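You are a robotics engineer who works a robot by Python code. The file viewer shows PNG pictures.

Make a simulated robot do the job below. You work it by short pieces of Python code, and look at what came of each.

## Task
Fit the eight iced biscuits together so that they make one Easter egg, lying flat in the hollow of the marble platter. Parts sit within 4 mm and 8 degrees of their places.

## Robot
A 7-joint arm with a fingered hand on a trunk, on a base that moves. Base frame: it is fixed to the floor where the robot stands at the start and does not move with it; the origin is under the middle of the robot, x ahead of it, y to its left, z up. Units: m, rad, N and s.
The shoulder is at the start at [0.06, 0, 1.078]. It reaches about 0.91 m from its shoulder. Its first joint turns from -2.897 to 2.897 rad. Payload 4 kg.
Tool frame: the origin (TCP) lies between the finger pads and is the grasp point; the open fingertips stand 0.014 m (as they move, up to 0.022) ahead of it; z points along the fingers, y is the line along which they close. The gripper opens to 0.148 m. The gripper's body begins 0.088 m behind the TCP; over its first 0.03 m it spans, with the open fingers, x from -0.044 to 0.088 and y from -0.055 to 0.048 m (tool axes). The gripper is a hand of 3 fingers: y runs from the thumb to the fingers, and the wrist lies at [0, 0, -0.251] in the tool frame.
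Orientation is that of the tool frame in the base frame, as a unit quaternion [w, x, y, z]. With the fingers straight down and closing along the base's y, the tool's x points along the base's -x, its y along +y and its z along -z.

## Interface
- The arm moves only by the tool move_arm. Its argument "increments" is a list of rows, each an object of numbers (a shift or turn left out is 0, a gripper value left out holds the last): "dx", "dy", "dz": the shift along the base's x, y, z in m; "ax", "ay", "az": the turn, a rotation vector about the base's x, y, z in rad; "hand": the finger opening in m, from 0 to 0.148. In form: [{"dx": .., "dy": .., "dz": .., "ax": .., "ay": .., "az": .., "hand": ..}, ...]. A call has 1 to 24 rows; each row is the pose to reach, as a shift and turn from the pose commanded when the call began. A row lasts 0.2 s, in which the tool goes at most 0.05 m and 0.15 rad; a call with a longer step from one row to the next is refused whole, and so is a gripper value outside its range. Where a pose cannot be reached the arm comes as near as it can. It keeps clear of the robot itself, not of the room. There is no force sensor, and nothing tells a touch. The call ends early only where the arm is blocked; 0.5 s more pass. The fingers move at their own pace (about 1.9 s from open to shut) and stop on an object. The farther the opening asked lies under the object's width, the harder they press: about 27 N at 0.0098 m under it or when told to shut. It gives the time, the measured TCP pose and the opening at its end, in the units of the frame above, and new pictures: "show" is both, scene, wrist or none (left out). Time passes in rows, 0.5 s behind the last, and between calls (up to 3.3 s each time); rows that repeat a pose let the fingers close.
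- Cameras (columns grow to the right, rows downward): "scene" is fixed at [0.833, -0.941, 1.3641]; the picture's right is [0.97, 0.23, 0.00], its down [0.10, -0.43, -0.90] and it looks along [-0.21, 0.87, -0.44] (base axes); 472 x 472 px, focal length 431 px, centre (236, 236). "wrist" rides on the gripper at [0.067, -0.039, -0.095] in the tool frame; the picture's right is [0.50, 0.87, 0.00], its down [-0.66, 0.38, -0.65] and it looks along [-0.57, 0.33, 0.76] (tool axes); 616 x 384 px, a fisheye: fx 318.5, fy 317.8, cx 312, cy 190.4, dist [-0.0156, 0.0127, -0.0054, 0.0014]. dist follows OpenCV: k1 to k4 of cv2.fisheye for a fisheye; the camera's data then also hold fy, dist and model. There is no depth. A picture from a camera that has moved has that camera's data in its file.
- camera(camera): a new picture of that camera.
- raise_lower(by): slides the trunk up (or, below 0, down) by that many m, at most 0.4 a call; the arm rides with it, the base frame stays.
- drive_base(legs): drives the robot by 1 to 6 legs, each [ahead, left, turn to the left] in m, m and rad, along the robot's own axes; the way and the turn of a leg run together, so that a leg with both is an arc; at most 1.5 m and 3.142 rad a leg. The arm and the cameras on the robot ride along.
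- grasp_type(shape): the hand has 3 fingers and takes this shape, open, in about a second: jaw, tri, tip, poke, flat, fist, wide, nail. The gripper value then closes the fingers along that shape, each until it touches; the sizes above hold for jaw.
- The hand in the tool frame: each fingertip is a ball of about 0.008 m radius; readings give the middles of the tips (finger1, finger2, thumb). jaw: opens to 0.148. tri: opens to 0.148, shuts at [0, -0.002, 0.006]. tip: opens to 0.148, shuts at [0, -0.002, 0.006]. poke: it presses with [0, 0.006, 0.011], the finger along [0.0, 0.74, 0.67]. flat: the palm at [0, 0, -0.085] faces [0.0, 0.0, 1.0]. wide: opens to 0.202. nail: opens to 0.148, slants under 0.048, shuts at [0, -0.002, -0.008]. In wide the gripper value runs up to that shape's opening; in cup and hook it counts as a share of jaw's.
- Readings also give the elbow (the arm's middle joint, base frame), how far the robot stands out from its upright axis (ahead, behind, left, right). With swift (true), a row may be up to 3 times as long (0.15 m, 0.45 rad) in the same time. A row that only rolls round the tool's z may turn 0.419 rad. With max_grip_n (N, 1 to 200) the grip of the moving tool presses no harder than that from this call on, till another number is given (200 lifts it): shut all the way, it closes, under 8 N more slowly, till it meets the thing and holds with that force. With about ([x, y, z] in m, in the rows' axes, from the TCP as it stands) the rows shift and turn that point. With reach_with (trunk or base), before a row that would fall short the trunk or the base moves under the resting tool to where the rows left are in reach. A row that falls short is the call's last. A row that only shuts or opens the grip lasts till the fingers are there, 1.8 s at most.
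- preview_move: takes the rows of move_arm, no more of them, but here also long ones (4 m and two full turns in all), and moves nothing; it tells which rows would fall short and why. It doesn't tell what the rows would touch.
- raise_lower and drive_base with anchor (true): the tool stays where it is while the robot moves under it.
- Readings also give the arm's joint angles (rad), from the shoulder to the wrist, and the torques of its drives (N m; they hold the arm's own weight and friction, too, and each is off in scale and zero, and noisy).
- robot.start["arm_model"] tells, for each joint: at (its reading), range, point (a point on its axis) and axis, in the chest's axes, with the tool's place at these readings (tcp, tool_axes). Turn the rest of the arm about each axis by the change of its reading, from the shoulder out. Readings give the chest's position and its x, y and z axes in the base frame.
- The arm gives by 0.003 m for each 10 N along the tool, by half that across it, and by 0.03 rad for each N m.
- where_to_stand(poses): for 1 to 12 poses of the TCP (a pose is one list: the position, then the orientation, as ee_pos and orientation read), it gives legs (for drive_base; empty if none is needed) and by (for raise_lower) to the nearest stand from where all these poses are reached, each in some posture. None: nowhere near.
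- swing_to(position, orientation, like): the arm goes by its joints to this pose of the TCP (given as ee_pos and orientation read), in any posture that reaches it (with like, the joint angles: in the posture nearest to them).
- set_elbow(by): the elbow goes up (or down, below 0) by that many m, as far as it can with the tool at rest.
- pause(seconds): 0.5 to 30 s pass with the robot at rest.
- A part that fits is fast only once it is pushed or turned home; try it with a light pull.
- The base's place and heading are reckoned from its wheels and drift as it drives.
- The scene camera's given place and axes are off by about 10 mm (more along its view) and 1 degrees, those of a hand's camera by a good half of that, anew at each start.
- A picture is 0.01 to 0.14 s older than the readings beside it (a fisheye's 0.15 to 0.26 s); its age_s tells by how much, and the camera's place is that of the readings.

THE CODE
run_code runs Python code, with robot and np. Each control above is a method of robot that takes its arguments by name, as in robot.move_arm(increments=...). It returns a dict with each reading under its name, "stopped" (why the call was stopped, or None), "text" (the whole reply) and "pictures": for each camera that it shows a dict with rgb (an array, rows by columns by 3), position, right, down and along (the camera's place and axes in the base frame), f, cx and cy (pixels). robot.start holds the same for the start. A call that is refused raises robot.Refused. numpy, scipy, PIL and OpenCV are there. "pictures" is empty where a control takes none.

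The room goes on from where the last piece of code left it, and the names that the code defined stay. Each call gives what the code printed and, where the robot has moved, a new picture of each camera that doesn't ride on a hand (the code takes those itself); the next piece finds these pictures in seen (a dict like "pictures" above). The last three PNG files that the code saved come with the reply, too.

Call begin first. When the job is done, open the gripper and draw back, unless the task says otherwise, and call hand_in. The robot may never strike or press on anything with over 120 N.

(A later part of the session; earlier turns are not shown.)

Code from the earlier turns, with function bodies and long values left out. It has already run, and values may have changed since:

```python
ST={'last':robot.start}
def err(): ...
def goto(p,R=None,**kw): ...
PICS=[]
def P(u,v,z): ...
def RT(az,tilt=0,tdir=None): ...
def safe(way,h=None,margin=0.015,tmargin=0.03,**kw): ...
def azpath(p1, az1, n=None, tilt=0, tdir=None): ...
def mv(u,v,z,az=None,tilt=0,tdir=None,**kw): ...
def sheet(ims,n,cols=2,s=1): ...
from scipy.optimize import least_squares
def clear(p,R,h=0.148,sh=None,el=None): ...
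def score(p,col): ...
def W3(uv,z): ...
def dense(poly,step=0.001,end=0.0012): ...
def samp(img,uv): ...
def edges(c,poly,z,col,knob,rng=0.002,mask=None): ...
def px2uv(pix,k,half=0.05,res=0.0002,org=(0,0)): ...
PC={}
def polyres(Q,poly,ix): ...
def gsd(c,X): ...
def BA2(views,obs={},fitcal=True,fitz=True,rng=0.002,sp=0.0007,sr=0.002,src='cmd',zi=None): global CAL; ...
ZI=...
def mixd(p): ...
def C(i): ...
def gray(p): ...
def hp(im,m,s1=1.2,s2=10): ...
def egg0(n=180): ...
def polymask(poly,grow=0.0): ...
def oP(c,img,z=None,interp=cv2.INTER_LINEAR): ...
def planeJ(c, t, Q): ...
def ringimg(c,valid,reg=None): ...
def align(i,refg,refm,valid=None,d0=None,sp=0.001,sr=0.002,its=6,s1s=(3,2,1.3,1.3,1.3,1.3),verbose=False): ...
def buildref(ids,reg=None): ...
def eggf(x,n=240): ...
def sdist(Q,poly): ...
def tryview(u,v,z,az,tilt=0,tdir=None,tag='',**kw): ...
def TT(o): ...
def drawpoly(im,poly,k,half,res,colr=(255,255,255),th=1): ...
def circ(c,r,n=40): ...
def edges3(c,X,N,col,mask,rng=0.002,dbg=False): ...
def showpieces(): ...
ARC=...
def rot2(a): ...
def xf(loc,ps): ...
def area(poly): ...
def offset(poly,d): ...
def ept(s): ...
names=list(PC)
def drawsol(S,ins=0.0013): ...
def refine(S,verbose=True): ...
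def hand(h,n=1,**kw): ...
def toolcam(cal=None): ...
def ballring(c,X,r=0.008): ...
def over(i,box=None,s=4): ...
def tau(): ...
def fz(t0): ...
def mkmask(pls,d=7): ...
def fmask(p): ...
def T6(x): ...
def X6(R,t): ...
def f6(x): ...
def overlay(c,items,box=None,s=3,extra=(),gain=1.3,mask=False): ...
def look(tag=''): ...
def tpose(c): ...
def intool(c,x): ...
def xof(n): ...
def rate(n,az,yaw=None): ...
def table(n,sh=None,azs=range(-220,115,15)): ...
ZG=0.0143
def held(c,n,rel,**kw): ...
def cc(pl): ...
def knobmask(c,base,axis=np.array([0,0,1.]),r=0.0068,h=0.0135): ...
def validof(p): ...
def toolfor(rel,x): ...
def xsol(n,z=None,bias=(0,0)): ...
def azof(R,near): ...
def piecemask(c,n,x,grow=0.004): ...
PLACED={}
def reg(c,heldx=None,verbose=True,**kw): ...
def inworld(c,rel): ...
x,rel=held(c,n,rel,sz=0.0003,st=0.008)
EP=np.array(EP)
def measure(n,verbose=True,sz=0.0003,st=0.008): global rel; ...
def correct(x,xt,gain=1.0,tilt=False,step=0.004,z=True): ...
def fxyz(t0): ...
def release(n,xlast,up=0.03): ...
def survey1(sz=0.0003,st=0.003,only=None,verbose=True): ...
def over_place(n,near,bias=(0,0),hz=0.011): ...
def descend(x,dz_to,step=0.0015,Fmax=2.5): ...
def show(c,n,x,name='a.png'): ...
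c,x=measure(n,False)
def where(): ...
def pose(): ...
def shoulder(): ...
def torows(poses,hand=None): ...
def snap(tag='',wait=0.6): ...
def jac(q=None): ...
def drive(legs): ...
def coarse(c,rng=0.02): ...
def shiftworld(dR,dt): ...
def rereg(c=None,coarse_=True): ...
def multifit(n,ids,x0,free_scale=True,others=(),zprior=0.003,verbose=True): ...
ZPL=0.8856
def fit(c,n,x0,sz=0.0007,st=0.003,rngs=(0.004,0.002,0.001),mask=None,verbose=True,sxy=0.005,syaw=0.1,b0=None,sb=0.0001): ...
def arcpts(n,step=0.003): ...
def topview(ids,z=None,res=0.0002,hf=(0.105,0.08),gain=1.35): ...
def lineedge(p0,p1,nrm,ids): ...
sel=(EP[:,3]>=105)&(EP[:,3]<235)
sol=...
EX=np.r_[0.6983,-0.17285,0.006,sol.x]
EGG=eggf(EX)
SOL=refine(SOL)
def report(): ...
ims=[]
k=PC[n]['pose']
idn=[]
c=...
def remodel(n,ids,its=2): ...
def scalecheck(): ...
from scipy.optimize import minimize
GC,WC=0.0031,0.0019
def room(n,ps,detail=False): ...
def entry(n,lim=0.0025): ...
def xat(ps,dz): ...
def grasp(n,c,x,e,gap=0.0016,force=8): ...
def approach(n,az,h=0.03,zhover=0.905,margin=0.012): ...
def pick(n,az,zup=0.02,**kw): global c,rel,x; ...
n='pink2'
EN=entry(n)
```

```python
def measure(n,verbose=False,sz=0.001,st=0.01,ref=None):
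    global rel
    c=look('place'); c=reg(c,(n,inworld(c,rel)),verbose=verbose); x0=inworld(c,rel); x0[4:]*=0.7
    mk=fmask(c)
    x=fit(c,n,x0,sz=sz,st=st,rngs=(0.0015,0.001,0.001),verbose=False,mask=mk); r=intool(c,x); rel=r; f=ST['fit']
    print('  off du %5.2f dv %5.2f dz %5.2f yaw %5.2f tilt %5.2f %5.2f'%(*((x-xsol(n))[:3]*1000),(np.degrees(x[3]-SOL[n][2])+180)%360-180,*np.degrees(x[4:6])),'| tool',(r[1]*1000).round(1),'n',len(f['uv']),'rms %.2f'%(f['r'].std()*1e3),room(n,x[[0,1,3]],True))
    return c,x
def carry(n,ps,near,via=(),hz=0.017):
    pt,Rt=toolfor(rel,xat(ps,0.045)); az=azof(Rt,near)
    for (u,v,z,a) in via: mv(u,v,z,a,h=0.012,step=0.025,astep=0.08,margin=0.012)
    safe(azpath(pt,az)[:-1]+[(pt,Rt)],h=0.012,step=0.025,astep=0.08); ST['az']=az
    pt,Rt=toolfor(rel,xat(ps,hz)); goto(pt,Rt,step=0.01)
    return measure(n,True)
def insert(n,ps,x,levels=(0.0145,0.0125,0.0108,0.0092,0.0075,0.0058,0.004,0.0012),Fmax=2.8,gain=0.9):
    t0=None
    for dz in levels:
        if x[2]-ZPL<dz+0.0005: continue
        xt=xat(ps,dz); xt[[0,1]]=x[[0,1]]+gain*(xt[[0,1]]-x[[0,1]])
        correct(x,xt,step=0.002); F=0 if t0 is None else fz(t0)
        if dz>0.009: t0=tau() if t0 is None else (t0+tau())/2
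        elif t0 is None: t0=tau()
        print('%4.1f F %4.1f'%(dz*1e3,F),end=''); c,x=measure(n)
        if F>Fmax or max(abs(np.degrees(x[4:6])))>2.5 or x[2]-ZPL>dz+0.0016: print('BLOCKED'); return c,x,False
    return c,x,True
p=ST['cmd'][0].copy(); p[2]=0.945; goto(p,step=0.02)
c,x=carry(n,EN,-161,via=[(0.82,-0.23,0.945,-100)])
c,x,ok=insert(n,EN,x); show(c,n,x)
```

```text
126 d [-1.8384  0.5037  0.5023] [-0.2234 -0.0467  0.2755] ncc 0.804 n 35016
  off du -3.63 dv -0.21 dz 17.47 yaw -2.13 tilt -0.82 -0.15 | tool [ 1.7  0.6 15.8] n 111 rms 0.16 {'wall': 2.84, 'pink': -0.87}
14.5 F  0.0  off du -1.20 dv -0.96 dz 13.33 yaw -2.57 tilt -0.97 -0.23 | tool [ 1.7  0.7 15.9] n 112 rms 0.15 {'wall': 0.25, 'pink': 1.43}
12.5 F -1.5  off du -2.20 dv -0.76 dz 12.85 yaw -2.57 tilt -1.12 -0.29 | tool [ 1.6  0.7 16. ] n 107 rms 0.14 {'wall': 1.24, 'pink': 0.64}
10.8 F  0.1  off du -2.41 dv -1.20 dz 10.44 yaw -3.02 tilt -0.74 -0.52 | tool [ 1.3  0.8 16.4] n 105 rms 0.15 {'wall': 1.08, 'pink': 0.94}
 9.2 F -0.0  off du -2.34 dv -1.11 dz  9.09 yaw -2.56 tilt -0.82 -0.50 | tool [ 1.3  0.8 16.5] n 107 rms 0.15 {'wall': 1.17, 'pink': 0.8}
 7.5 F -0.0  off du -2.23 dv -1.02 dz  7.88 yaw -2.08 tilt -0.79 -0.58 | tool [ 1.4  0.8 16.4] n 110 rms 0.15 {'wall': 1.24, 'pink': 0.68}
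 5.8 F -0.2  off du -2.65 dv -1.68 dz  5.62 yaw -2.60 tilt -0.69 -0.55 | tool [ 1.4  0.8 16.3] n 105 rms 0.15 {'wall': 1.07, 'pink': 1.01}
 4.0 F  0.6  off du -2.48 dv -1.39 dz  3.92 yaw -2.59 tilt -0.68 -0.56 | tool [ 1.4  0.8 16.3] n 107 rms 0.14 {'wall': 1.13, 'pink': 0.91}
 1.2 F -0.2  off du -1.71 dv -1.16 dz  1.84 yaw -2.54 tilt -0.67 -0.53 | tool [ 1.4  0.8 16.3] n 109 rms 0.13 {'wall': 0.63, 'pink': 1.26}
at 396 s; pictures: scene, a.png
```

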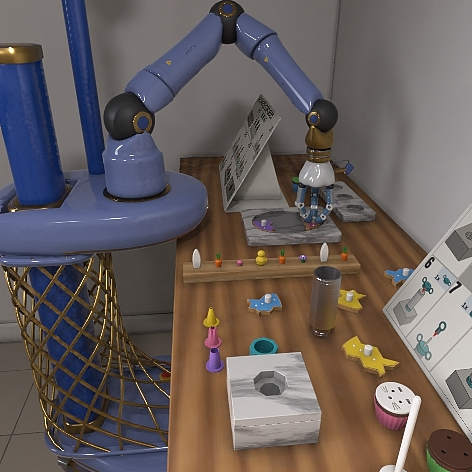

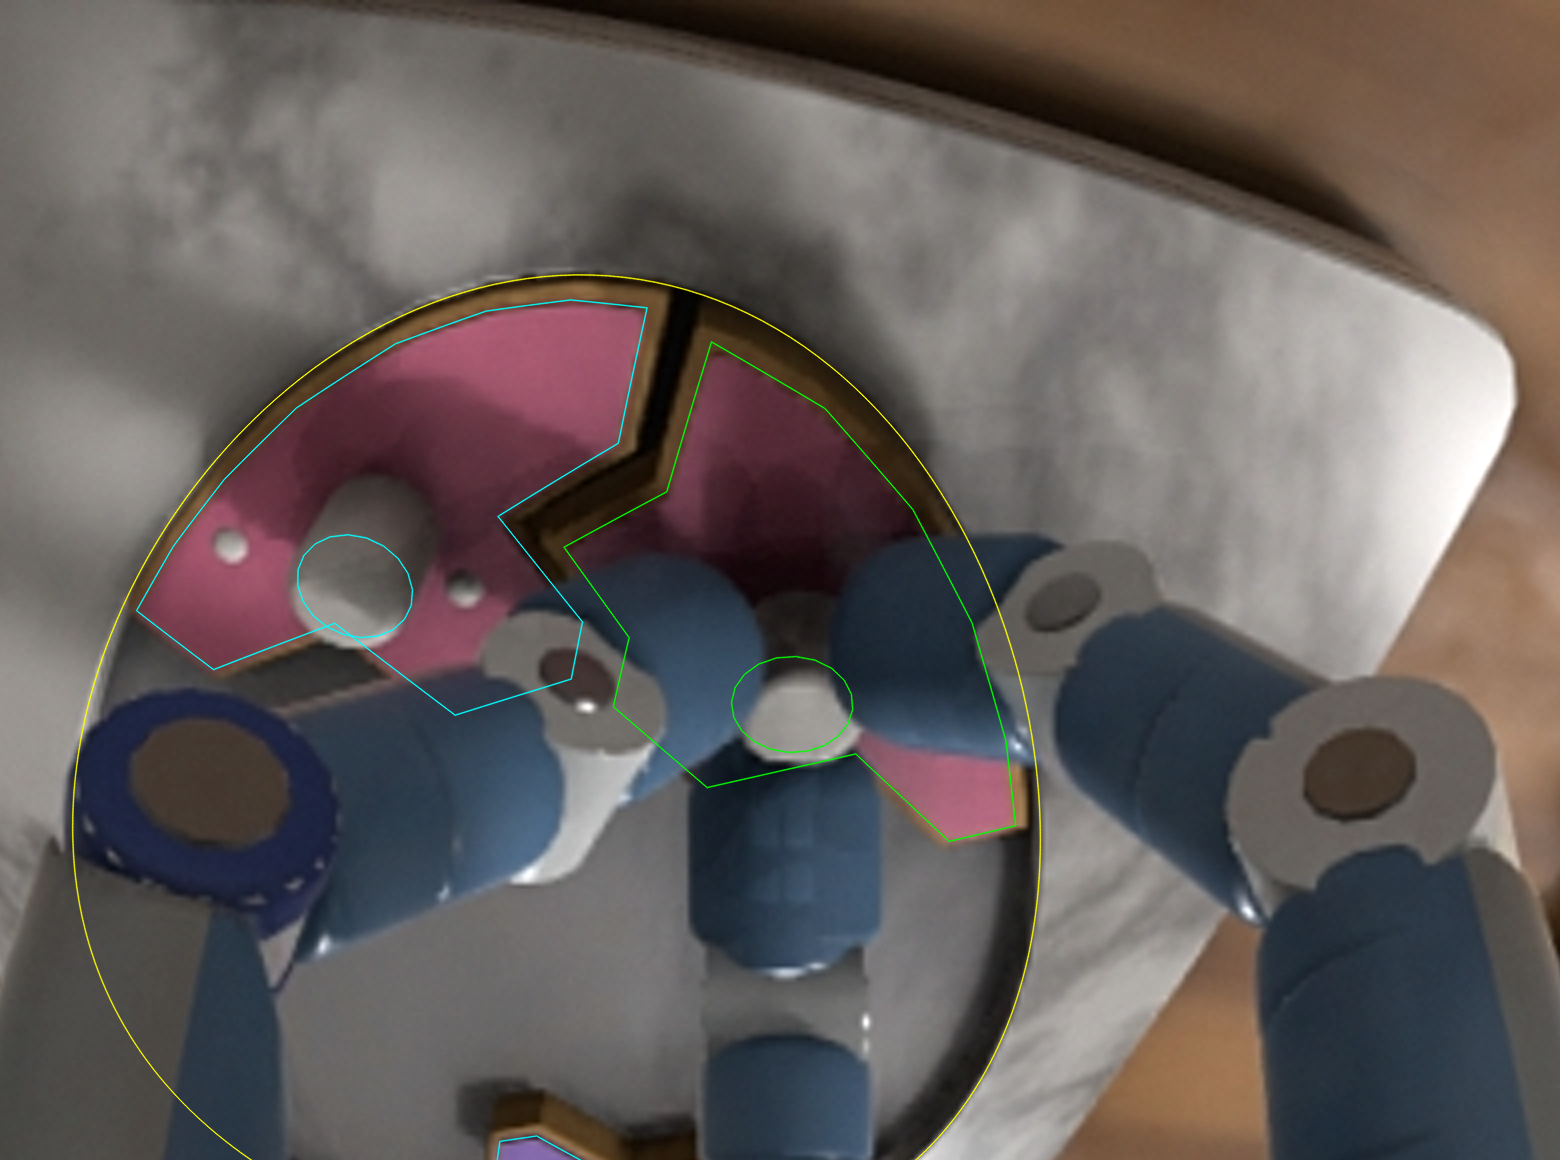

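```python
def offs(n,du,dv,dyaw=0): return SOL[n]+[du*1e-3,dv*1e-3,np.radians(dyaw)]
def slide(n,x,targets,dz=0.001):
    t0=tau()
    for ps in targets:
        correct(x,xat(ps,dz),step=0.002); print('F',fxyz(t0).round(1),end=''); c,x=measure(n)
    return c,x
def setdown(n,x,extra=0.0003):
    t0=tau(); p=ST['cmd'][0]; goto(p-[0,0,max(x[2]-ZPL+extra,0.001)]); print('set F %.1f'%fz(t0),end=''); return measure(n)
def survey1(sz=0.0003,st=0.003,only=None,verbose=True,keep=True):
    c=look('check'); c=reg(c,verbose=verbose); out={}
    for m in (only or list(PLACED)):
        x0=PLACED[m].copy(); x0[2]=ZPL; x0[4:]=0
        mk=fmask(c).copy()
        for o in PLACED:
            if o!=m: mk|=knobmask(c,T6(PLACED[o])[1])
        x=fit(c,m,x0,sz=sz,st=st,rngs=(0.0015,0.001,0.001),mask=mk,verbose=False)
        if x is None: continue
        f=ST['fit']; out[m]=(x,f['sd'][:6].copy())
        good=len(f['uv'])>90 and max(f['sd'][:2])<0.0004 and f['sd'][3]<0.005
        if verbose: print('  %-8s du %5.2f dv %5.2f dz %5.2f yaw %5.2f tilt %5.2f %5.2f'%(m,*((x-xsol(m))[:3]*1000),(np.degrees(x[3]-SOL[m][2])+180)%360-180,*np.degrees(x[4:6])),'n',len(f['uv']),'rms %.2f bias %.2f'%(f['r'].std()*1e3,f['x'][6]*1e3),'sd',np.round(np.r_[f['sd'][:2]*1e3,np.degrees(f['sd'][3])],2),'' if good else '(weak)')
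        if good and keep: PLACED[m]=x
    ST['survey']=out
    return c
c,x=slide(n,x,[offs(n,-0.6,-0.6,-1),offs(n,0.5,-0.2,0),offs(n,0.9,-0.3,0)])
c,x=setdown(n,x)
c=release(n,x,0.06); show(c,n,PLACED[n])
for m in PLACED: print(m,room(m,PLACED[m][[0,1,3]],True))
```

```text
F [-0.2  0.1  0.9]  off du -0.49 dv -1.14 dz  0.92 yaw -0.34 tilt -0.93 -0.15 | tool [ 1.5  0.9 15.7] n 109 rms 0.13 {'wall': 0.01, 'pink': 1.52}
F [-1.   0.5  1.5]  off du  0.70 dv -0.10 dz  1.66 yaw  0.11 tilt -0.91 -0.03 | tool [ 1.6  0.8 15.7] n 110 rms 0.12 {'wall': -0.4, 'pink': 0.98}
F [ 0.8 -0.3 -1.2]  off du  0.70 dv  0.02 dz  0.10 yaw  0.18 tilt -0.78 -0.12 | tool [ 1.5  0.8 15.9] n 111 rms 0.12 {'wall': -0.34, 'pink': 0.84}
set F 1.2  off du  0.66 dv  0.01 dz  0.07 yaw  0.23 tilt -0.72 -0.05 | tool [ 1.4  0.9 15.9] n 110 rms 0.13 {'wall': -0.29, 'pink': 0.83}
139 d [-0.8451  1.6258 -0.5655] [-0.3038  0.0292  0.0984] ncc 0.923 n 35109
  pink     du  0.55 dv  0.15 dz  0.05 yaw -0.25 tilt  0.08  0.04 n 205 rms 0.09 bias 0.07 sd [0.13 0.06 0.12] 
  purple   du  0.38 dv -0.44 dz  0.07 yaw -0.40 tilt  0.03  0.11 n 119 rms 0.24 bias 0.26 sd [0.38 0.12 0.33] (weak)
  pink2    du  0.58 dv  0.00 dz  0.03 yaw  0.15 tilt  0.03  0.03 n 192 rms 0.11 bias -0.05 sd [0.13 0.07 0.15] 
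pink {'wall': -0.05, 'pink2': 0.91}
purple {'wall': 0.39}
pink2 {'wall': -0.24, 'pink': 0.9}
at 405 s; pictures: scene, a.png
```

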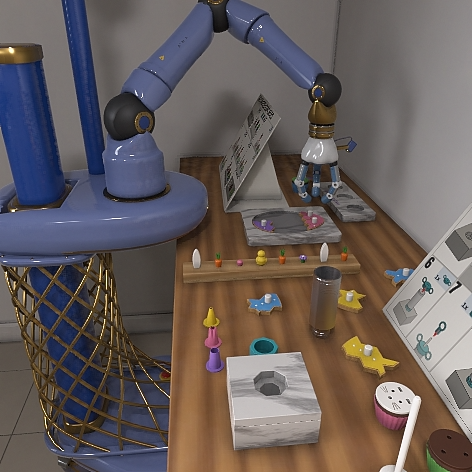

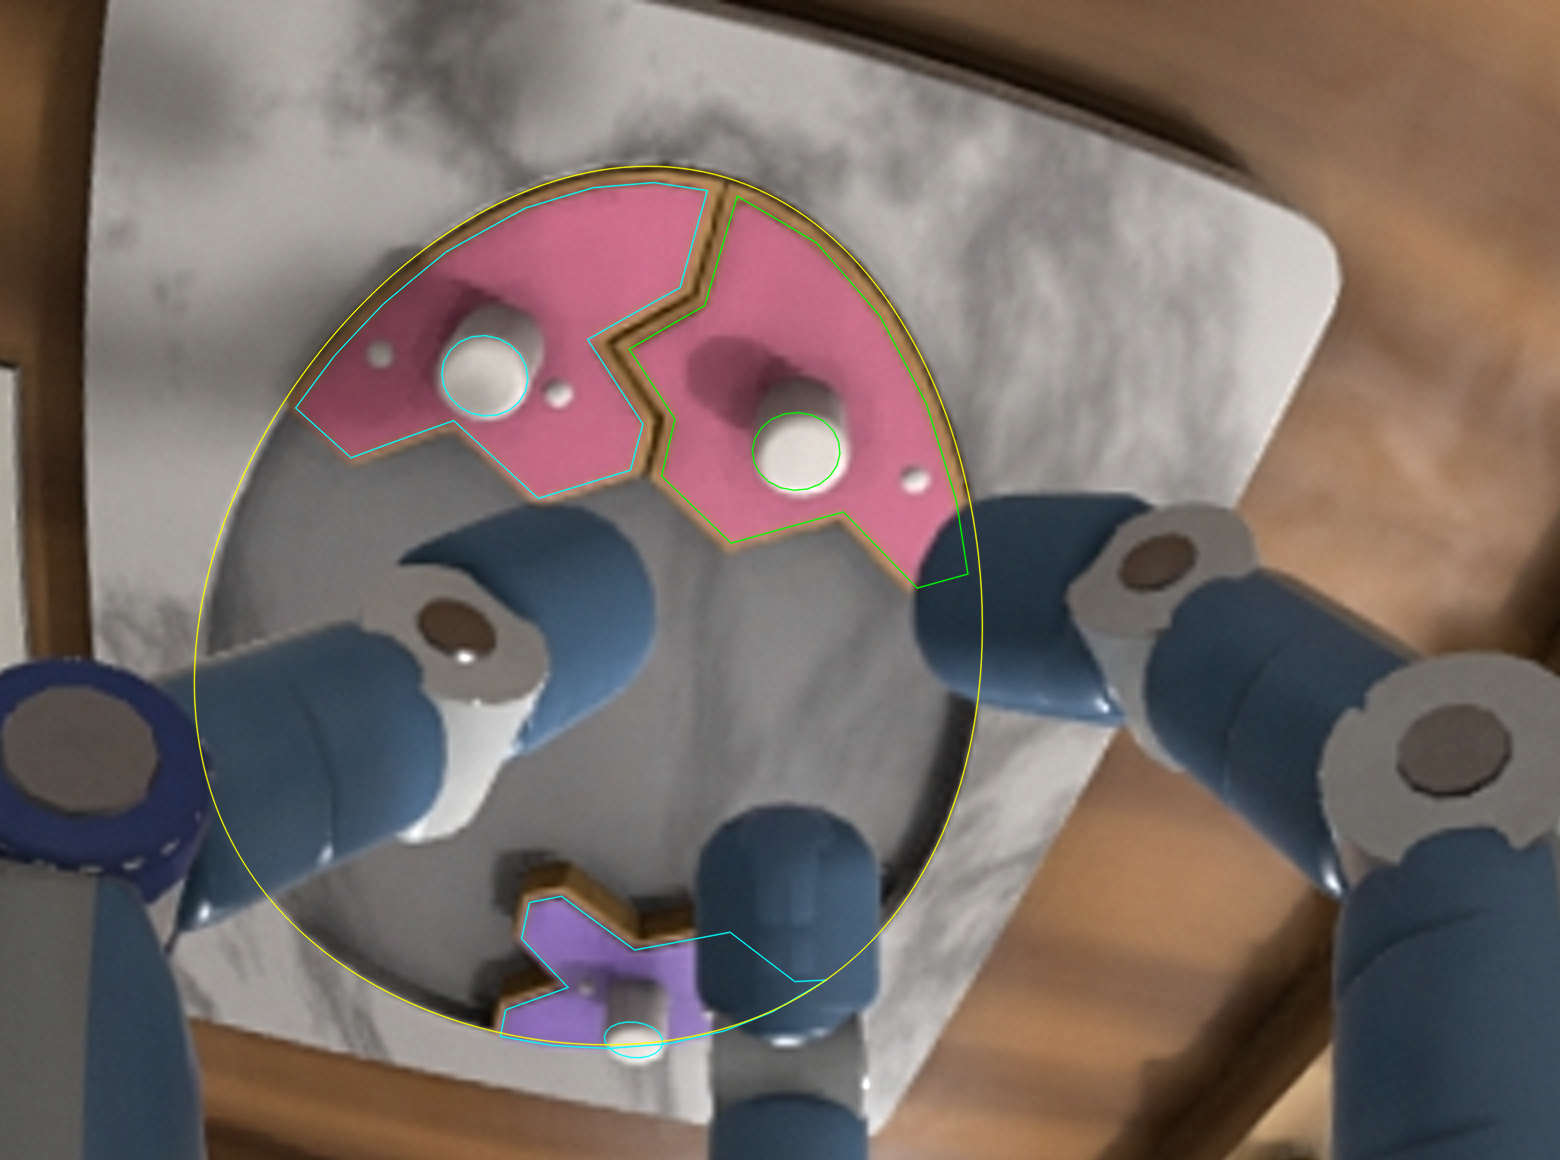

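```python
def table(n,sh=None,azs=range(-230,115,10),minc=0.015):
    ps=PC[n]['pose']; rot=(np.degrees(SOL[n][2]-ps[2])+180)%360-180; print(n,'turn',round(rot,1))
    for az in azs:
        k,sy,sp_,dd=rate(n,az)
        c1=[clear(P(ps[0],ps[1],z),RT(az),0.03,sh) for z in (0.885,0.92,0.96,1.0)]; c2=[clear(P(*SOL[n][:2],z),RT(az+rot),0.03) for z in (0.9,0.93,0.96)]
        mn=lambda cs:min((v,k) for c in cs for k,v in c.items() if k not in('table','reach'))
        if min(mn(c1)[0],mn(c2)[0])>minc and dd>5: print('  az %4d -> %4d  n %3d sdyaw %.2f sdpos %.2f dot %.1f  pick %.3f %-7s place %.3f %s'%(az,az+rot,k,sy,sp_,dd,*mn(c1),*mn(c2)))
    print('  reach',[round(c['reach'],3) for c in c1])
for m in ['blue2','blue','yellow']: table(m)
table('yellow2',minc=0.0)
```

```text
blue2 turn -95.4
  az -120 -> -215  n 140 sdyaw 0.10 sdpos 0.19 dot 9.8  pick 0.026 wall    place 0.097 card1
  az -110 -> -205  n 146 sdyaw 0.08 sdpos 0.17 dot 10.0  pick 0.038 rack    place 0.097 card1
  az -100 -> -195  n 134 sdyaw 0.10 sdpos 0.19 dot 11.0  pick 0.033 rack    place 0.097 card1
  az  -90 -> -185  n 136 sdyaw 0.12 sdpos 0.20 dot 10.6  pick 0.030 rack    place 0.097 card1
  az  -80 -> -175  n 138 sdyaw 0.12 sdpos 0.20 dot 8.2  pick 0.028 rack    place 0.097 card1
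  az  -70 -> -165  n 128 sdyaw 0.10 sdpos 0.19 dot 5.8  pick 0.030 rack    place 0.095 card1
  az  -30 -> -125  n 170 sdyaw 0.09 sdpos 0.15 dot 6.6  pick 0.038 rack    place 0.066 card1
  az  -20 -> -115  n 162 sdyaw 0.11 sdpos 0.15 dot 9.0  pick 0.038 rack    place 0.053 card1
  az  -10 -> -105  n 162 sdyaw 0.11 sdpos 0.15 dot 10.7  pick 0.039 rack    place 0.043 card1
  az    0 ->  -95  n 165 sdyaw 0.08 sdpos 0.15 dot 9.8  pick 0.041 wall    place 0.037 card1
  az   10 ->  -85  n 179 sdyaw 0.06 sdpos 0.13 dot 10.0  pick 0.038 rack    place 0.036 card1
  az   20 ->  -75  n 153 sdyaw 0.12 sdpos 0.18 dot 11.0  pick 0.033 rack    place 0.038 card1
  az   30 ->  -65  n 147 sdyaw 0.12 sdpos 0.19 dot 10.6  pick 0.030 rack    place 0.043 card1
  az   40 ->  -55  n 162 sdyaw 0.10 sdpos 0.19 dot 8.2  pick 0.028 rack    place 0.051 card1
  az   50 ->  -45  n 162 sdyaw 0.09 sdpos 0.19 dot 5.8  pick 0.018 card2   place 0.060 card1
  reach [np.float64(0.028), np.float64(0.028), np.float64(0.026), np.float64(0.021)]
blue turn 69.3
  az -190 -> -120  n 105 sdyaw 0.11 sdpos 0.30 dot 9.1  pick 0.026 barrel  place 0.016 card1
  az  -80 ->  -10  n 124 sdyaw 0.13 sdpos 0.27 dot 6.7  pick 0.039 rack    place 0.025 card1
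  az  -70 ->    0  n 133 sdyaw 0.10 sdpos 0.24 dot 9.1  pick 0.040 rack    place 0.027 card1
  az  -60 ->    9  n 140 sdyaw 0.10 sdpos 0.23 dot 6.9  pick 0.042 rack    place 0.027 card1
  az   40 ->  109  n 125 sdyaw 0.11 sdpos 0.23 dot 6.7  pick 0.049 barrel  place 0.025 card1
  az   50 ->  119  n 116 sdyaw 0.11 sdpos 0.25 dot 9.1  pick 0.049 barrel  place 0.027 card1
  az   60 ->  129  n 105 sdyaw 0.13 sdpos 0.27 dot 6.9  pick 0.046 barrel  place 0.027 card1
  reach [np.float64(0.161), np.float64(0.161), np.float64(0.164), np.float64(0.171)]
yellow turn 29.8
  az -230 -> -200  n 117 sdyaw 0.12 sdpos 0.25 dot 13.9  pick 0.030 card2   place 0.095 rack
  az -220 -> -190  n 130 sdyaw 0.11 sdpos 0.22 dot 11.5  pick 0.021 card2   place 0.095 shelf
  az -160 -> -130  n 115 sdyaw 0.13 sdpos 0.27 dot 6.9  pick 0.027 card2   place 0.072 card1
  az -150 -> -120  n 119 sdyaw 0.14 sdpos 0.26 dot 9.2  pick 0.026 card2   place 0.063 card1
  az -140 -> -110  n 127 sdyaw 0.14 sdpos 0.24 dot 11.7  pick 0.026 card2   place 0.056 card1
  az -130 -> -100  n 133 sdyaw 0.14 sdpos 0.23 dot 14.1  pick 0.027 card2   place 0.053 card1
  az -120 ->  -90  n 132 sdyaw 0.12 sdpos 0.21 dot 16.3  pick 0.030 card2   place 0.051 card1
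  az -110 ->  -80  n 128 sdyaw 0.12 sdpos 0.22 dot 13.9  pick 0.034 card2   place 0.053 card1
  az -100 ->  -70  n 124 sdyaw 0.10 sdpos 0.22 dot 11.5  pick 0.039 card2   place 0.056 card1
  az  -90 ->  -60  n 114 sdyaw 0.11 sdpos 0.24 dot 9.0  pick 0.041 barrel  place 0.063 card1
  az  -80 ->  -50  n  99 sdyaw 0.13 sdpos 0.26 dot 6.7  pick 0.040 card2   place 0.067 shelf
  az  -40 ->  -10  n  99 sdyaw 0.19 sdpos 0.29 dot 6.9  pick 0.027 card2   place 0.038 shelf
  az  -30 ->    0  n 129 sdyaw 0.11 sdpos 0.22 dot 9.2  pick 0.026 card2   place 0.039 shelf
  az  -20 ->    9  n 119 sdyaw 0.09 sdpos 0.22 dot 11.7  pick 0.026 card2   place 0.043 shelf
  az  -10 ->   19  n  90 sdyaw 0.11 sdpos 0.26 dot 14.1  pick 0.027 card2   place 0.050 shelf
  az    0 ->   29  n  81 sdyaw 0.16 sdpos 0.31 dot 16.3  pick 0.030 barrel  place 0.059 shelf
  az   10 ->   39  n  82 sdyaw 0.16 sdpos 0.31 dot 13.9  pick 0.016 barrel  place 0.071 shelf
  az   90 ->  119  n  81 sdyaw 0.17 sdpos 0.28 dot 9.2  pick 0.026 card2   place 0.082 rack
  az  100 ->  129  n  73 sdyaw 0.41 sdpos 0.30 dot 11.7  pick 0.026 card2   place 0.088 rack
  az  110 ->  139  n  74 sdyaw 0.33 sdpos 0.30 dot 14.1  pick 0.027 card2   place 0.095 rack
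  reach [np.float64(0.117), np.float64(0.116), np.float64(0.114), np.float64(0.108)]
yellow2 turn -31.4
  az -160 -> -191  n 189 sdyaw 0.07 sdpos 0.15 dot 6.9  pick 0.017 barrel  place 0.038 card1
  az -150 -> -181  n 198 sdyaw 0.07 sdpos 0.15 dot 9.2  pick 0.017 barrel  place 0.038 card1
  az -140 -> -171  n 172 sdyaw 0.08 sdpos 0.18 dot 7.2  pick 0.017 barrel  place 0.037 card1
  az -130 -> -161  n 178 sdyaw 0.07 sdpos 0.15 dot 5.2  pick 0.017 barrel  place 0.035 card1
  az  -10 ->  -41  n 151 sdyaw 0.09 sdpos 0.14 dot 5.2  pick 0.010 barrel  place 0.005 card1
  az   80 ->   48  n 186 sdyaw 0.11 sdpos 0.13 dot 6.9  pick 0.017 barrel  place 0.038 card1
  az   90 ->   58  n 185 sdyaw 0.10 sdpos 0.13 dot 9.2  pick 0.017 barrel  place 0.038 card1
  az  100 ->   68  n 186 sdyaw 0.08 sdpos 0.12 dot 7.2  pick 0.017 barrel  place 0.037 card1
  az  110 ->   78  n 186 sdyaw 0.08 sdpos 0.12 dot 5.2  pick 0.017 barrel  place 0.035 card1
  reach [np.float64(0.028), np.float64(0.028), np.float64(0.026), np.float64(0.021)]
at 405 s; pictures: none, as the robot has not moved
```

```python
def study(n,azs,old,z=0.96,off=0.005,margin=0.012):
    k=PC[n]['pose']; ids=[]
    for az in azs:
        a=np.radians(az); mv(k[0]+off*np.cos(a),k[1]+off*np.sin(a),z,az,h=0.03,margin=margin); c=look(n); ids.append(c['id']); x=fit(c,n,xof(n),sz=0.003)
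    remodel(n,ids+old)
    for i in ids: fit(C(i),n,xof(n),sz=0.01)
    return ids
n='blue2'
mv(0.80,-0.28,0.99,-100,h=0.03); mv(0.87,-0.40,0.97,-10,h=0.03)
study(n,[20,-40,-108],[42,43,45])
pick(n,-108)
EN=entry(n)
```

```text
blue2 pic 140 u 0.8971 v -0.4374 z 0.8698 yaw -0.03 tilt 0.12 -0.21 | n 302 rms 0.16 bias -0.20 sd [0.19 0.08 0.52 0.1  0.16 0.16]
blue2 pic 141 u 0.8976 v -0.4370 z 0.8688 yaw 0.01 tilt 0.13 -0.03 | n 309 rms 0.12 bias -0.16 sd [0.15 0.13 0.49 0.1  0.16 0.16]
blue2 pic 142 u 0.8969 v -0.4377 z 0.8689 yaw -0.03 tilt 0.08 0.15 | n 295 rms 0.15 bias -0.14 sd [0.08 0.18 0.49 0.11 0.16 0.16]
z 0.86989 cal [ 0.4238  2.1259 -1.4972] [ 0.0334  0.8565 -0.0379] rms px [0.17 0.15 0.16 0.15 0.23 0.2 ] d rms [0.4606 0.8753 0.6053] [0.2585 0.1087 0.0913]
z 0.86989 cal [ 0.4238  2.1259 -1.4972] [ 0.0334  0.8565 -0.0379] rms px [0.18 0.14 0.15 0.15 0.2  0.2 ] d rms [0.3997 0.9364 0.5763] [0.2628 0.1019 0.0944]
shift [-0.1289 -0.263   0.0915] area ratio 0.9879370940481753
blue2 pic 140 u 0.8970 v -0.4375 z 0.8700 yaw -0.09 tilt 0.06 -0.11 | n 303 rms 0.11 bias -0.11 sd [0.19 0.08 0.51 0.1  0.16 0.16]
blue2 pic 141 u 0.8975 v -0.4370 z 0.8690 yaw -0.04 tilt -0.01 -0.02 | n 308 rms 0.08 bias -0.08 sd [0.14 0.13 0.48 0.09 0.16 0.16]
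blue2 pic 142 u 0.8969 v -0.4376 z 0.8692 yaw -0.05 tilt -0.01 0.07 | n 295 rms 0.09 bias -0.06 sd [0.07 0.18 0.48 0.1  0.16 0.16]
blue2 pic 143 u 0.8977 v -0.4377 z 0.8697 yaw -0.30 tilt -0.05 0.04 | n 157 rms 0.10 bias -0.03 sd [0.09 0.22 0.4  0.13 0.16 0.16]
in tool [ 0.0045  0.8972 35.2892]
blue2 pic 144 u 0.8976 v -0.4372 z 0.8695 yaw -0.17 tilt -0.05 0.03 | n 146 rms 0.11 bias -0.10 sd [0.08 0.22 0.36 0.13 0.16 0.14]
in tool [ 1.3757  0.7484 18.9819] err [-2.1339  0.9037 -0.7732] [ 0.0591 -0.0982  0.0613]
z 0.8859 F 0.9
width 0.0103 [[11.4, 5.7, 6.0], [-10.3, 4.6, 6.0], [0.1, -11.3, 4.6]]
blue2 pic 145 u 0.8974 v -0.4369 z 0.8703 yaw -0.31 tilt 0.32 0.38 | n 140 rms 0.13 bias -0.21 sd [0.08 0.19 0.28 0.12 0.19 0.19]
in tool [ 0.2512 -0.4148 14.8594]
blue2 pic 146 u 0.8973 v -0.4375 z 0.8900 yaw -0.52 tilt 0.55 0.80 | n 142 rms 0.11 bias -0.10 sd [0.08 0.2  0.29 0.15 0.29 0.3 ]
   in tool [ 0.0953 -0.3561 15.0694] moved [-0.1559  0.0587  0.21  ] [ 0.4926 -0.2192  0.2141]
entry off -2.36 1.44 yaw -1.00 {'wall': 2.64, 'pink': 2.57, 'pink2': 2.83}
at 427 s; pictures: scene, a.png
```

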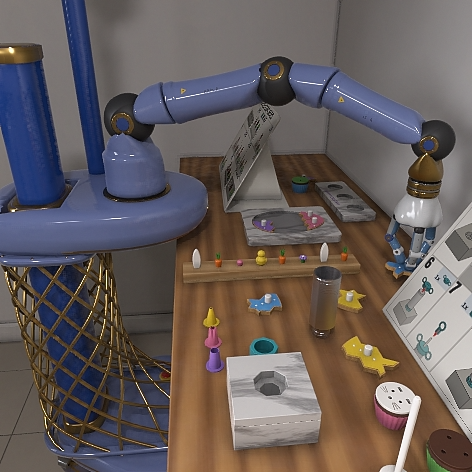

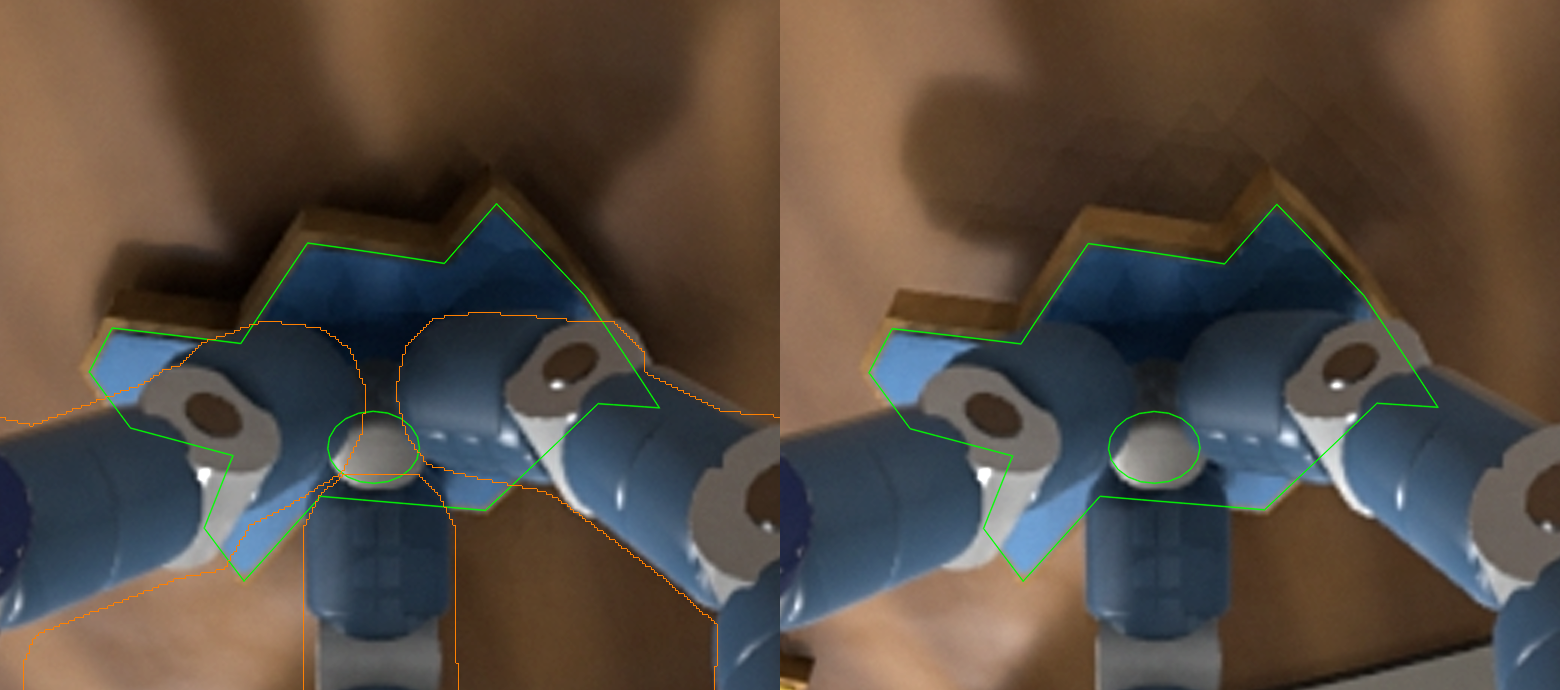

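```python
SOL=refine(SOL,False); report(); EN=entry(n)
p=ST['cmd'][0].copy(); p[2]=0.975; goto(p,step=0.02)
c,x=carry(n,EN,-203,via=[(0.80,-0.27,0.975,-140)])
c,x,ok=insert(n,EN,x,levels=(0.0135,0.0108,0.008,0.005,0.0012))
if ok: c,x=slide(n,x,[offs(n,-0.6,0.4,0),offs(n,0.9,-0.3,0)])
show(c,n,x)
```

```text
pink     du  0.61 dv  0.13 yaw -0.27
  purple   du  0.13 dv -0.16 yaw -0.63
  pink2    du  0.63 dv -0.01 yaw  0.14
entry off -2.40 1.39 yaw -1.13 {'wall': 2.62, 'pink': 2.55, 'pink2': 2.79}
147 d [-1.142   1.5128 -0.5148] [-0.0394  0.0429 -0.0216] ncc 0.968 n 33020
  off du -3.24 dv  3.22 dz 16.11 yaw -1.81 tilt -0.16  0.01 | tool [-0.1 -0.2 15.4] n 128 rms 0.10 {'wall': 4.68, 'pink': 2.09, 'pink2': 2.59}
13.5 F  0.0  off du -2.23 dv  1.49 dz 13.90 yaw -1.26 tilt -0.21 -0.07 | tool [-0.1 -0.1 15.5] n 126 rms 0.09 {'wall': 2.69, 'pink': 2.32, 'pink2': 2.6}
10.8 F -0.2  off du -2.04 dv  1.57 dz 10.30 yaw -0.78 tilt -0.15 -0.17 | tool [-0.1 -0.2 15.4] n 128 rms 0.10 {'wall': 2.63, 'pink': 2.23, 'pink2': 2.36}
 8.0 F  0.7  off du -2.18 dv  1.17 dz  8.13 yaw -1.02 tilt -0.09 -0.28 | tool [-0.2 -0.1 15.5] n 119 rms 0.09 {'wall': 2.33, 'pink': 2.51, 'pink2': 2.71}
 5.0 F -1.2  off du -2.15 dv  0.77 dz  4.69 yaw -0.89 tilt -0.20 -0.44 | tool [-0.1 -0.1 15.6] n 123 rms 0.09 {'wall': 1.9, 'pink': 2.73, 'pink2': 2.89}
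 1.2 F -0.1  off du -2.48 dv  1.14 dz  1.49 yaw -1.33 tilt -0.29 -0.52 | tool [-0.1 -0.1 15.5] n 126 rms 0.09 {'wall': 2.43, 'pink': 2.71, 'pink2': 3.0}
F [ 0.2 -0.3 -0.2]  off du -1.54 dv  0.20 dz  0.73 yaw -1.06 tilt -0.36 -0.79 | tool [-0.2  0.  15.7] n 125 rms 0.09 {'wall': 1.25, 'pink': 2.5, 'pink2': 2.21}
F [-0.8  0.2  0.4]  off du  0.51 dv  0.11 dz  1.14 yaw -0.01 tilt -0.41 -0.86 | tool [-0.2  0.  15.7] n 127 rms 0.09 {'wall': 0.46, 'pink': 1.09, 'pink2': 0.99}
at 444 s; pictures: scene, a.png
```

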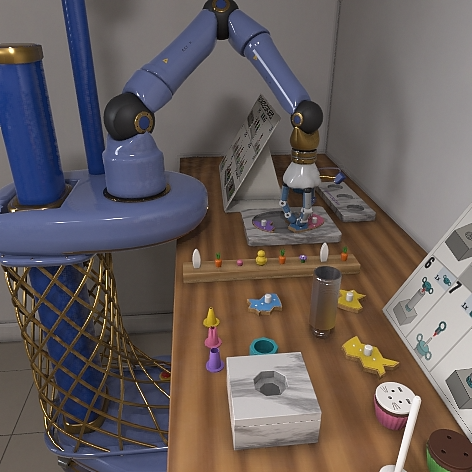

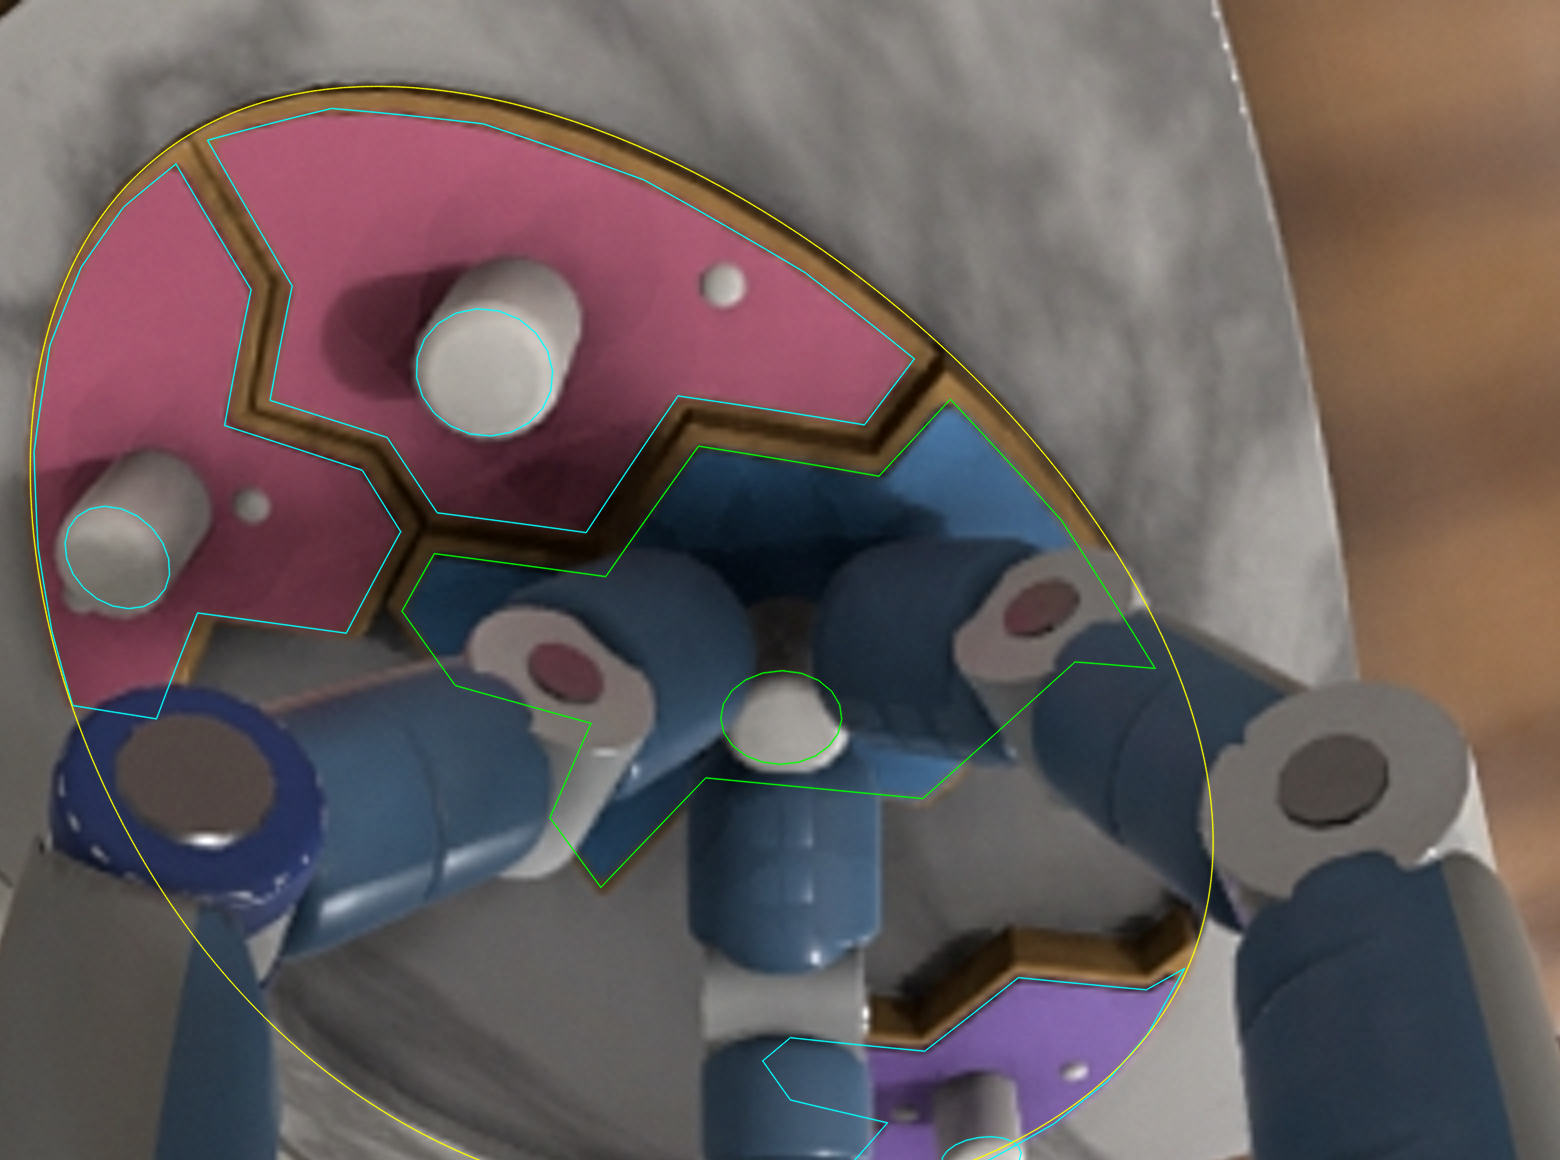

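```python
c,x=slide(n,x,[offs(n,1.2,-0.7,0)],dz=0.0005)
c,x=setdown(n,x)
c=release(n,x,0.06); show(c,n,PLACED[n],'b.png')
for m in PLACED: print(m,room(m,PLACED[m][[0,1,3]],True))
n='blue'
mv(0.68,-0.26,1.01,-130,h=0.03); mv(0.60,-0.46,1.02,-90,h=0.03); mv(0.59,-0.50,0.97,-110,h=0.03)
study(n,[-150,-110,-66],[34,35,36])
pick(n,-66)
SOL=refine(SOL,False); report(); EN=entry(n)
```

```text
F [-0.1  1.2  0.4]  off du  1.30 dv -0.11 dz  0.87 yaw  0.53 tilt  0.10 -0.84 | tool [-0.4 -0.1 15.5] n 127 rms 0.10 {'wall': -0.05, 'pink': 0.68, 'pink2': 0.33}
set F 1.1  off du  1.33 dv -0.04 dz -0.49 yaw  0.52 tilt  0.11 -0.48 | tool [-0.3 -0.1 15.7] n 123 rms 0.08 {'wall': 0.01, 'pink': 0.62, 'pink2': 0.28}
157 d [-0.5468  2.1818 -0.0048] [-0.0833  0.087  -0.1919] ncc 0.968 n 35486
  pink     du  0.71 dv  0.11 dz  0.03 yaw -0.51 tilt  0.10  0.08 n 228 rms 0.10 bias 0.10 sd [0.07 0.14 0.12] 
  purple   du  0.58 dv -0.75 dz  0.03 yaw  0.27 tilt -0.01  0.02 n 91 rms 0.09 bias 0.13 sd [0.31 0.39 0.69] (weak)
  pink2    du  0.74 dv  0.07 dz -0.04 yaw  0.23 tilt  0.02  0.03 n 224 rms 0.10 bias -0.06 sd [0.07 0.08 0.12] 
  blue2    du  1.65 dv -0.13 dz -0.19 yaw  0.72 tilt  0.12 -0.05 n 260 rms 0.11 bias -0.27 sd [0.11 0.06 0.11] 
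pink {'wall': -0.06, 'pink2': 0.7, 'blue2': 0.51}
purple {'wall': 0.39}
pink2 {'wall': -0.29, 'pink': 0.7, 'blue2': 0.19}
blue2 {'wall': -0.2, 'pink': 0.49, 'pink2': 0.12}
blue pic 158 u 0.5895 v -0.5060 z 0.8680 yaw 0.09 tilt 0.02 0.06 | n 260 rms 0.09 bias 0.01 sd [0.22 0.14 0.66 0.13 0.16 0.16]
blue pic 159 u 0.5893 v -0.5064 z 0.8681 yaw 0.14 tilt 0.00 0.05 | n 252 rms 0.08 bias -0.01 sd [0.1  0.25 0.64 0.13 0.16 0.16]
blue pic 160 u 0.5901 v -0.5057 z 0.8681 yaw 0.24 tilt 0.00 0.02 | n 260 rms 0.09 bias 0.02 sd [0.1  0.24 0.62 0.13 0.16 0.16]
z 0.86989 cal [ 0.4238  2.1259 -1.4972] [ 0.0334  0.8565 -0.0379] rms px [0.16 0.14 0.17 0.12 0.14 0.13] d rms [0.8545 0.4363 0.5877] [0.0352 0.06   0.0903]
z 0.86989 cal [ 0.4238  2.1259 -1.4972] [ 0.0334  0.8565 -0.0379] rms px [0.12 0.13 0.11 0.11 0.14 0.12] d rms [0.843  0.4269 0.587 ] [0.0312 0.0575 0.0936]
shift [-0.7414  0.0109 -0.0623] area ratio 0.9909884937121556
blue pic 158 u 0.5898 v -0.5059 z 0.8689 yaw 0.04 tilt 0.03 0.03 | n 261 rms 0.07 bias -0.00 sd [0.23 0.14 0.66 0.12 0.16 0.16]
blue pic 159 u 0.5895 v -0.5061 z 0.8690 yaw 0.10 tilt -0.01 0.01 | n 253 rms 0.06 bias -0.03 sd [0.1  0.25 0.65 0.13 0.16 0.16]
blue pic 160 u 0.5900 v -0.5054 z 0.8690 yaw 0.20 tilt -0.03 -0.01 | n 261 rms 0.07 bias 0.00 sd [0.1  0.24 0.62 0.13 0.16 0.16]
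blue pic 161 u 0.5904 v -0.5061 z 0.8694 yaw 0.22 tilt -0.09 -0.03 | n 158 rms 0.07 bias 0.04 sd [0.12 0.26 0.45 0.13 0.16 0.16]
in tool [-0.7197  2.8214 35.1981]
blue pic 162 u 0.5905 v -0.5054 z 0.8697 yaw 0.05 tilt -0.10 0.03 | n 150 rms 0.08 bias 0.04 sd [0.11 0.24 0.38 0.12 0.15 0.16]
in tool [ 1.3588 -0.4773 19.0584] err [-1.0379  0.6322 -0.3643] [ 0.3414 -0.1212  0.0239]
z 0.8859 F -0.2
width 0.0107 [[10.7, 6.0, 5.2], [-9.9, 6.4, 6.2], [0.5, -12.5, 4.7]]
blue pic 163 u 0.5893 v -0.5051 z 0.8699 yaw 0.26 tilt 0.19 -0.13 | n 135 rms 0.13 bias 0.03 sd [0.09 0.23 0.33 0.13 0.19 0.2 ]
in tool [ 0.014  -1.0304 15.1607]
blue pic 164 u 0.5901 v -0.5052 z 0.8902 yaw 0.24 tilt 0.51 -0.41 | n 137 rms 0.13 bias 0.04 sd [0.1  0.23 0.33 0.15 0.29 0.31]
   in tool [ 0.1019 -1.0368 15.2009] moved [ 0.0879 -0.0063  0.0402] [-0.223   0.3207 -0.0283]
  pink     du  0.79 dv  0.05 yaw -0.62
  purple   du  0.10 dv -0.20 yaw -0.59
  pink2    du  0.73 dv -0.01 yaw  0.17
  blue2    du  1.63 dv -0.19 yaw  0.70
entry off 0.31 -0.34 yaw 1.12 {'wall': 0.63, 'pink': 0.89, 'blue2': 0.65}
at 472 s; pictures: scene, b.png, a.png
```

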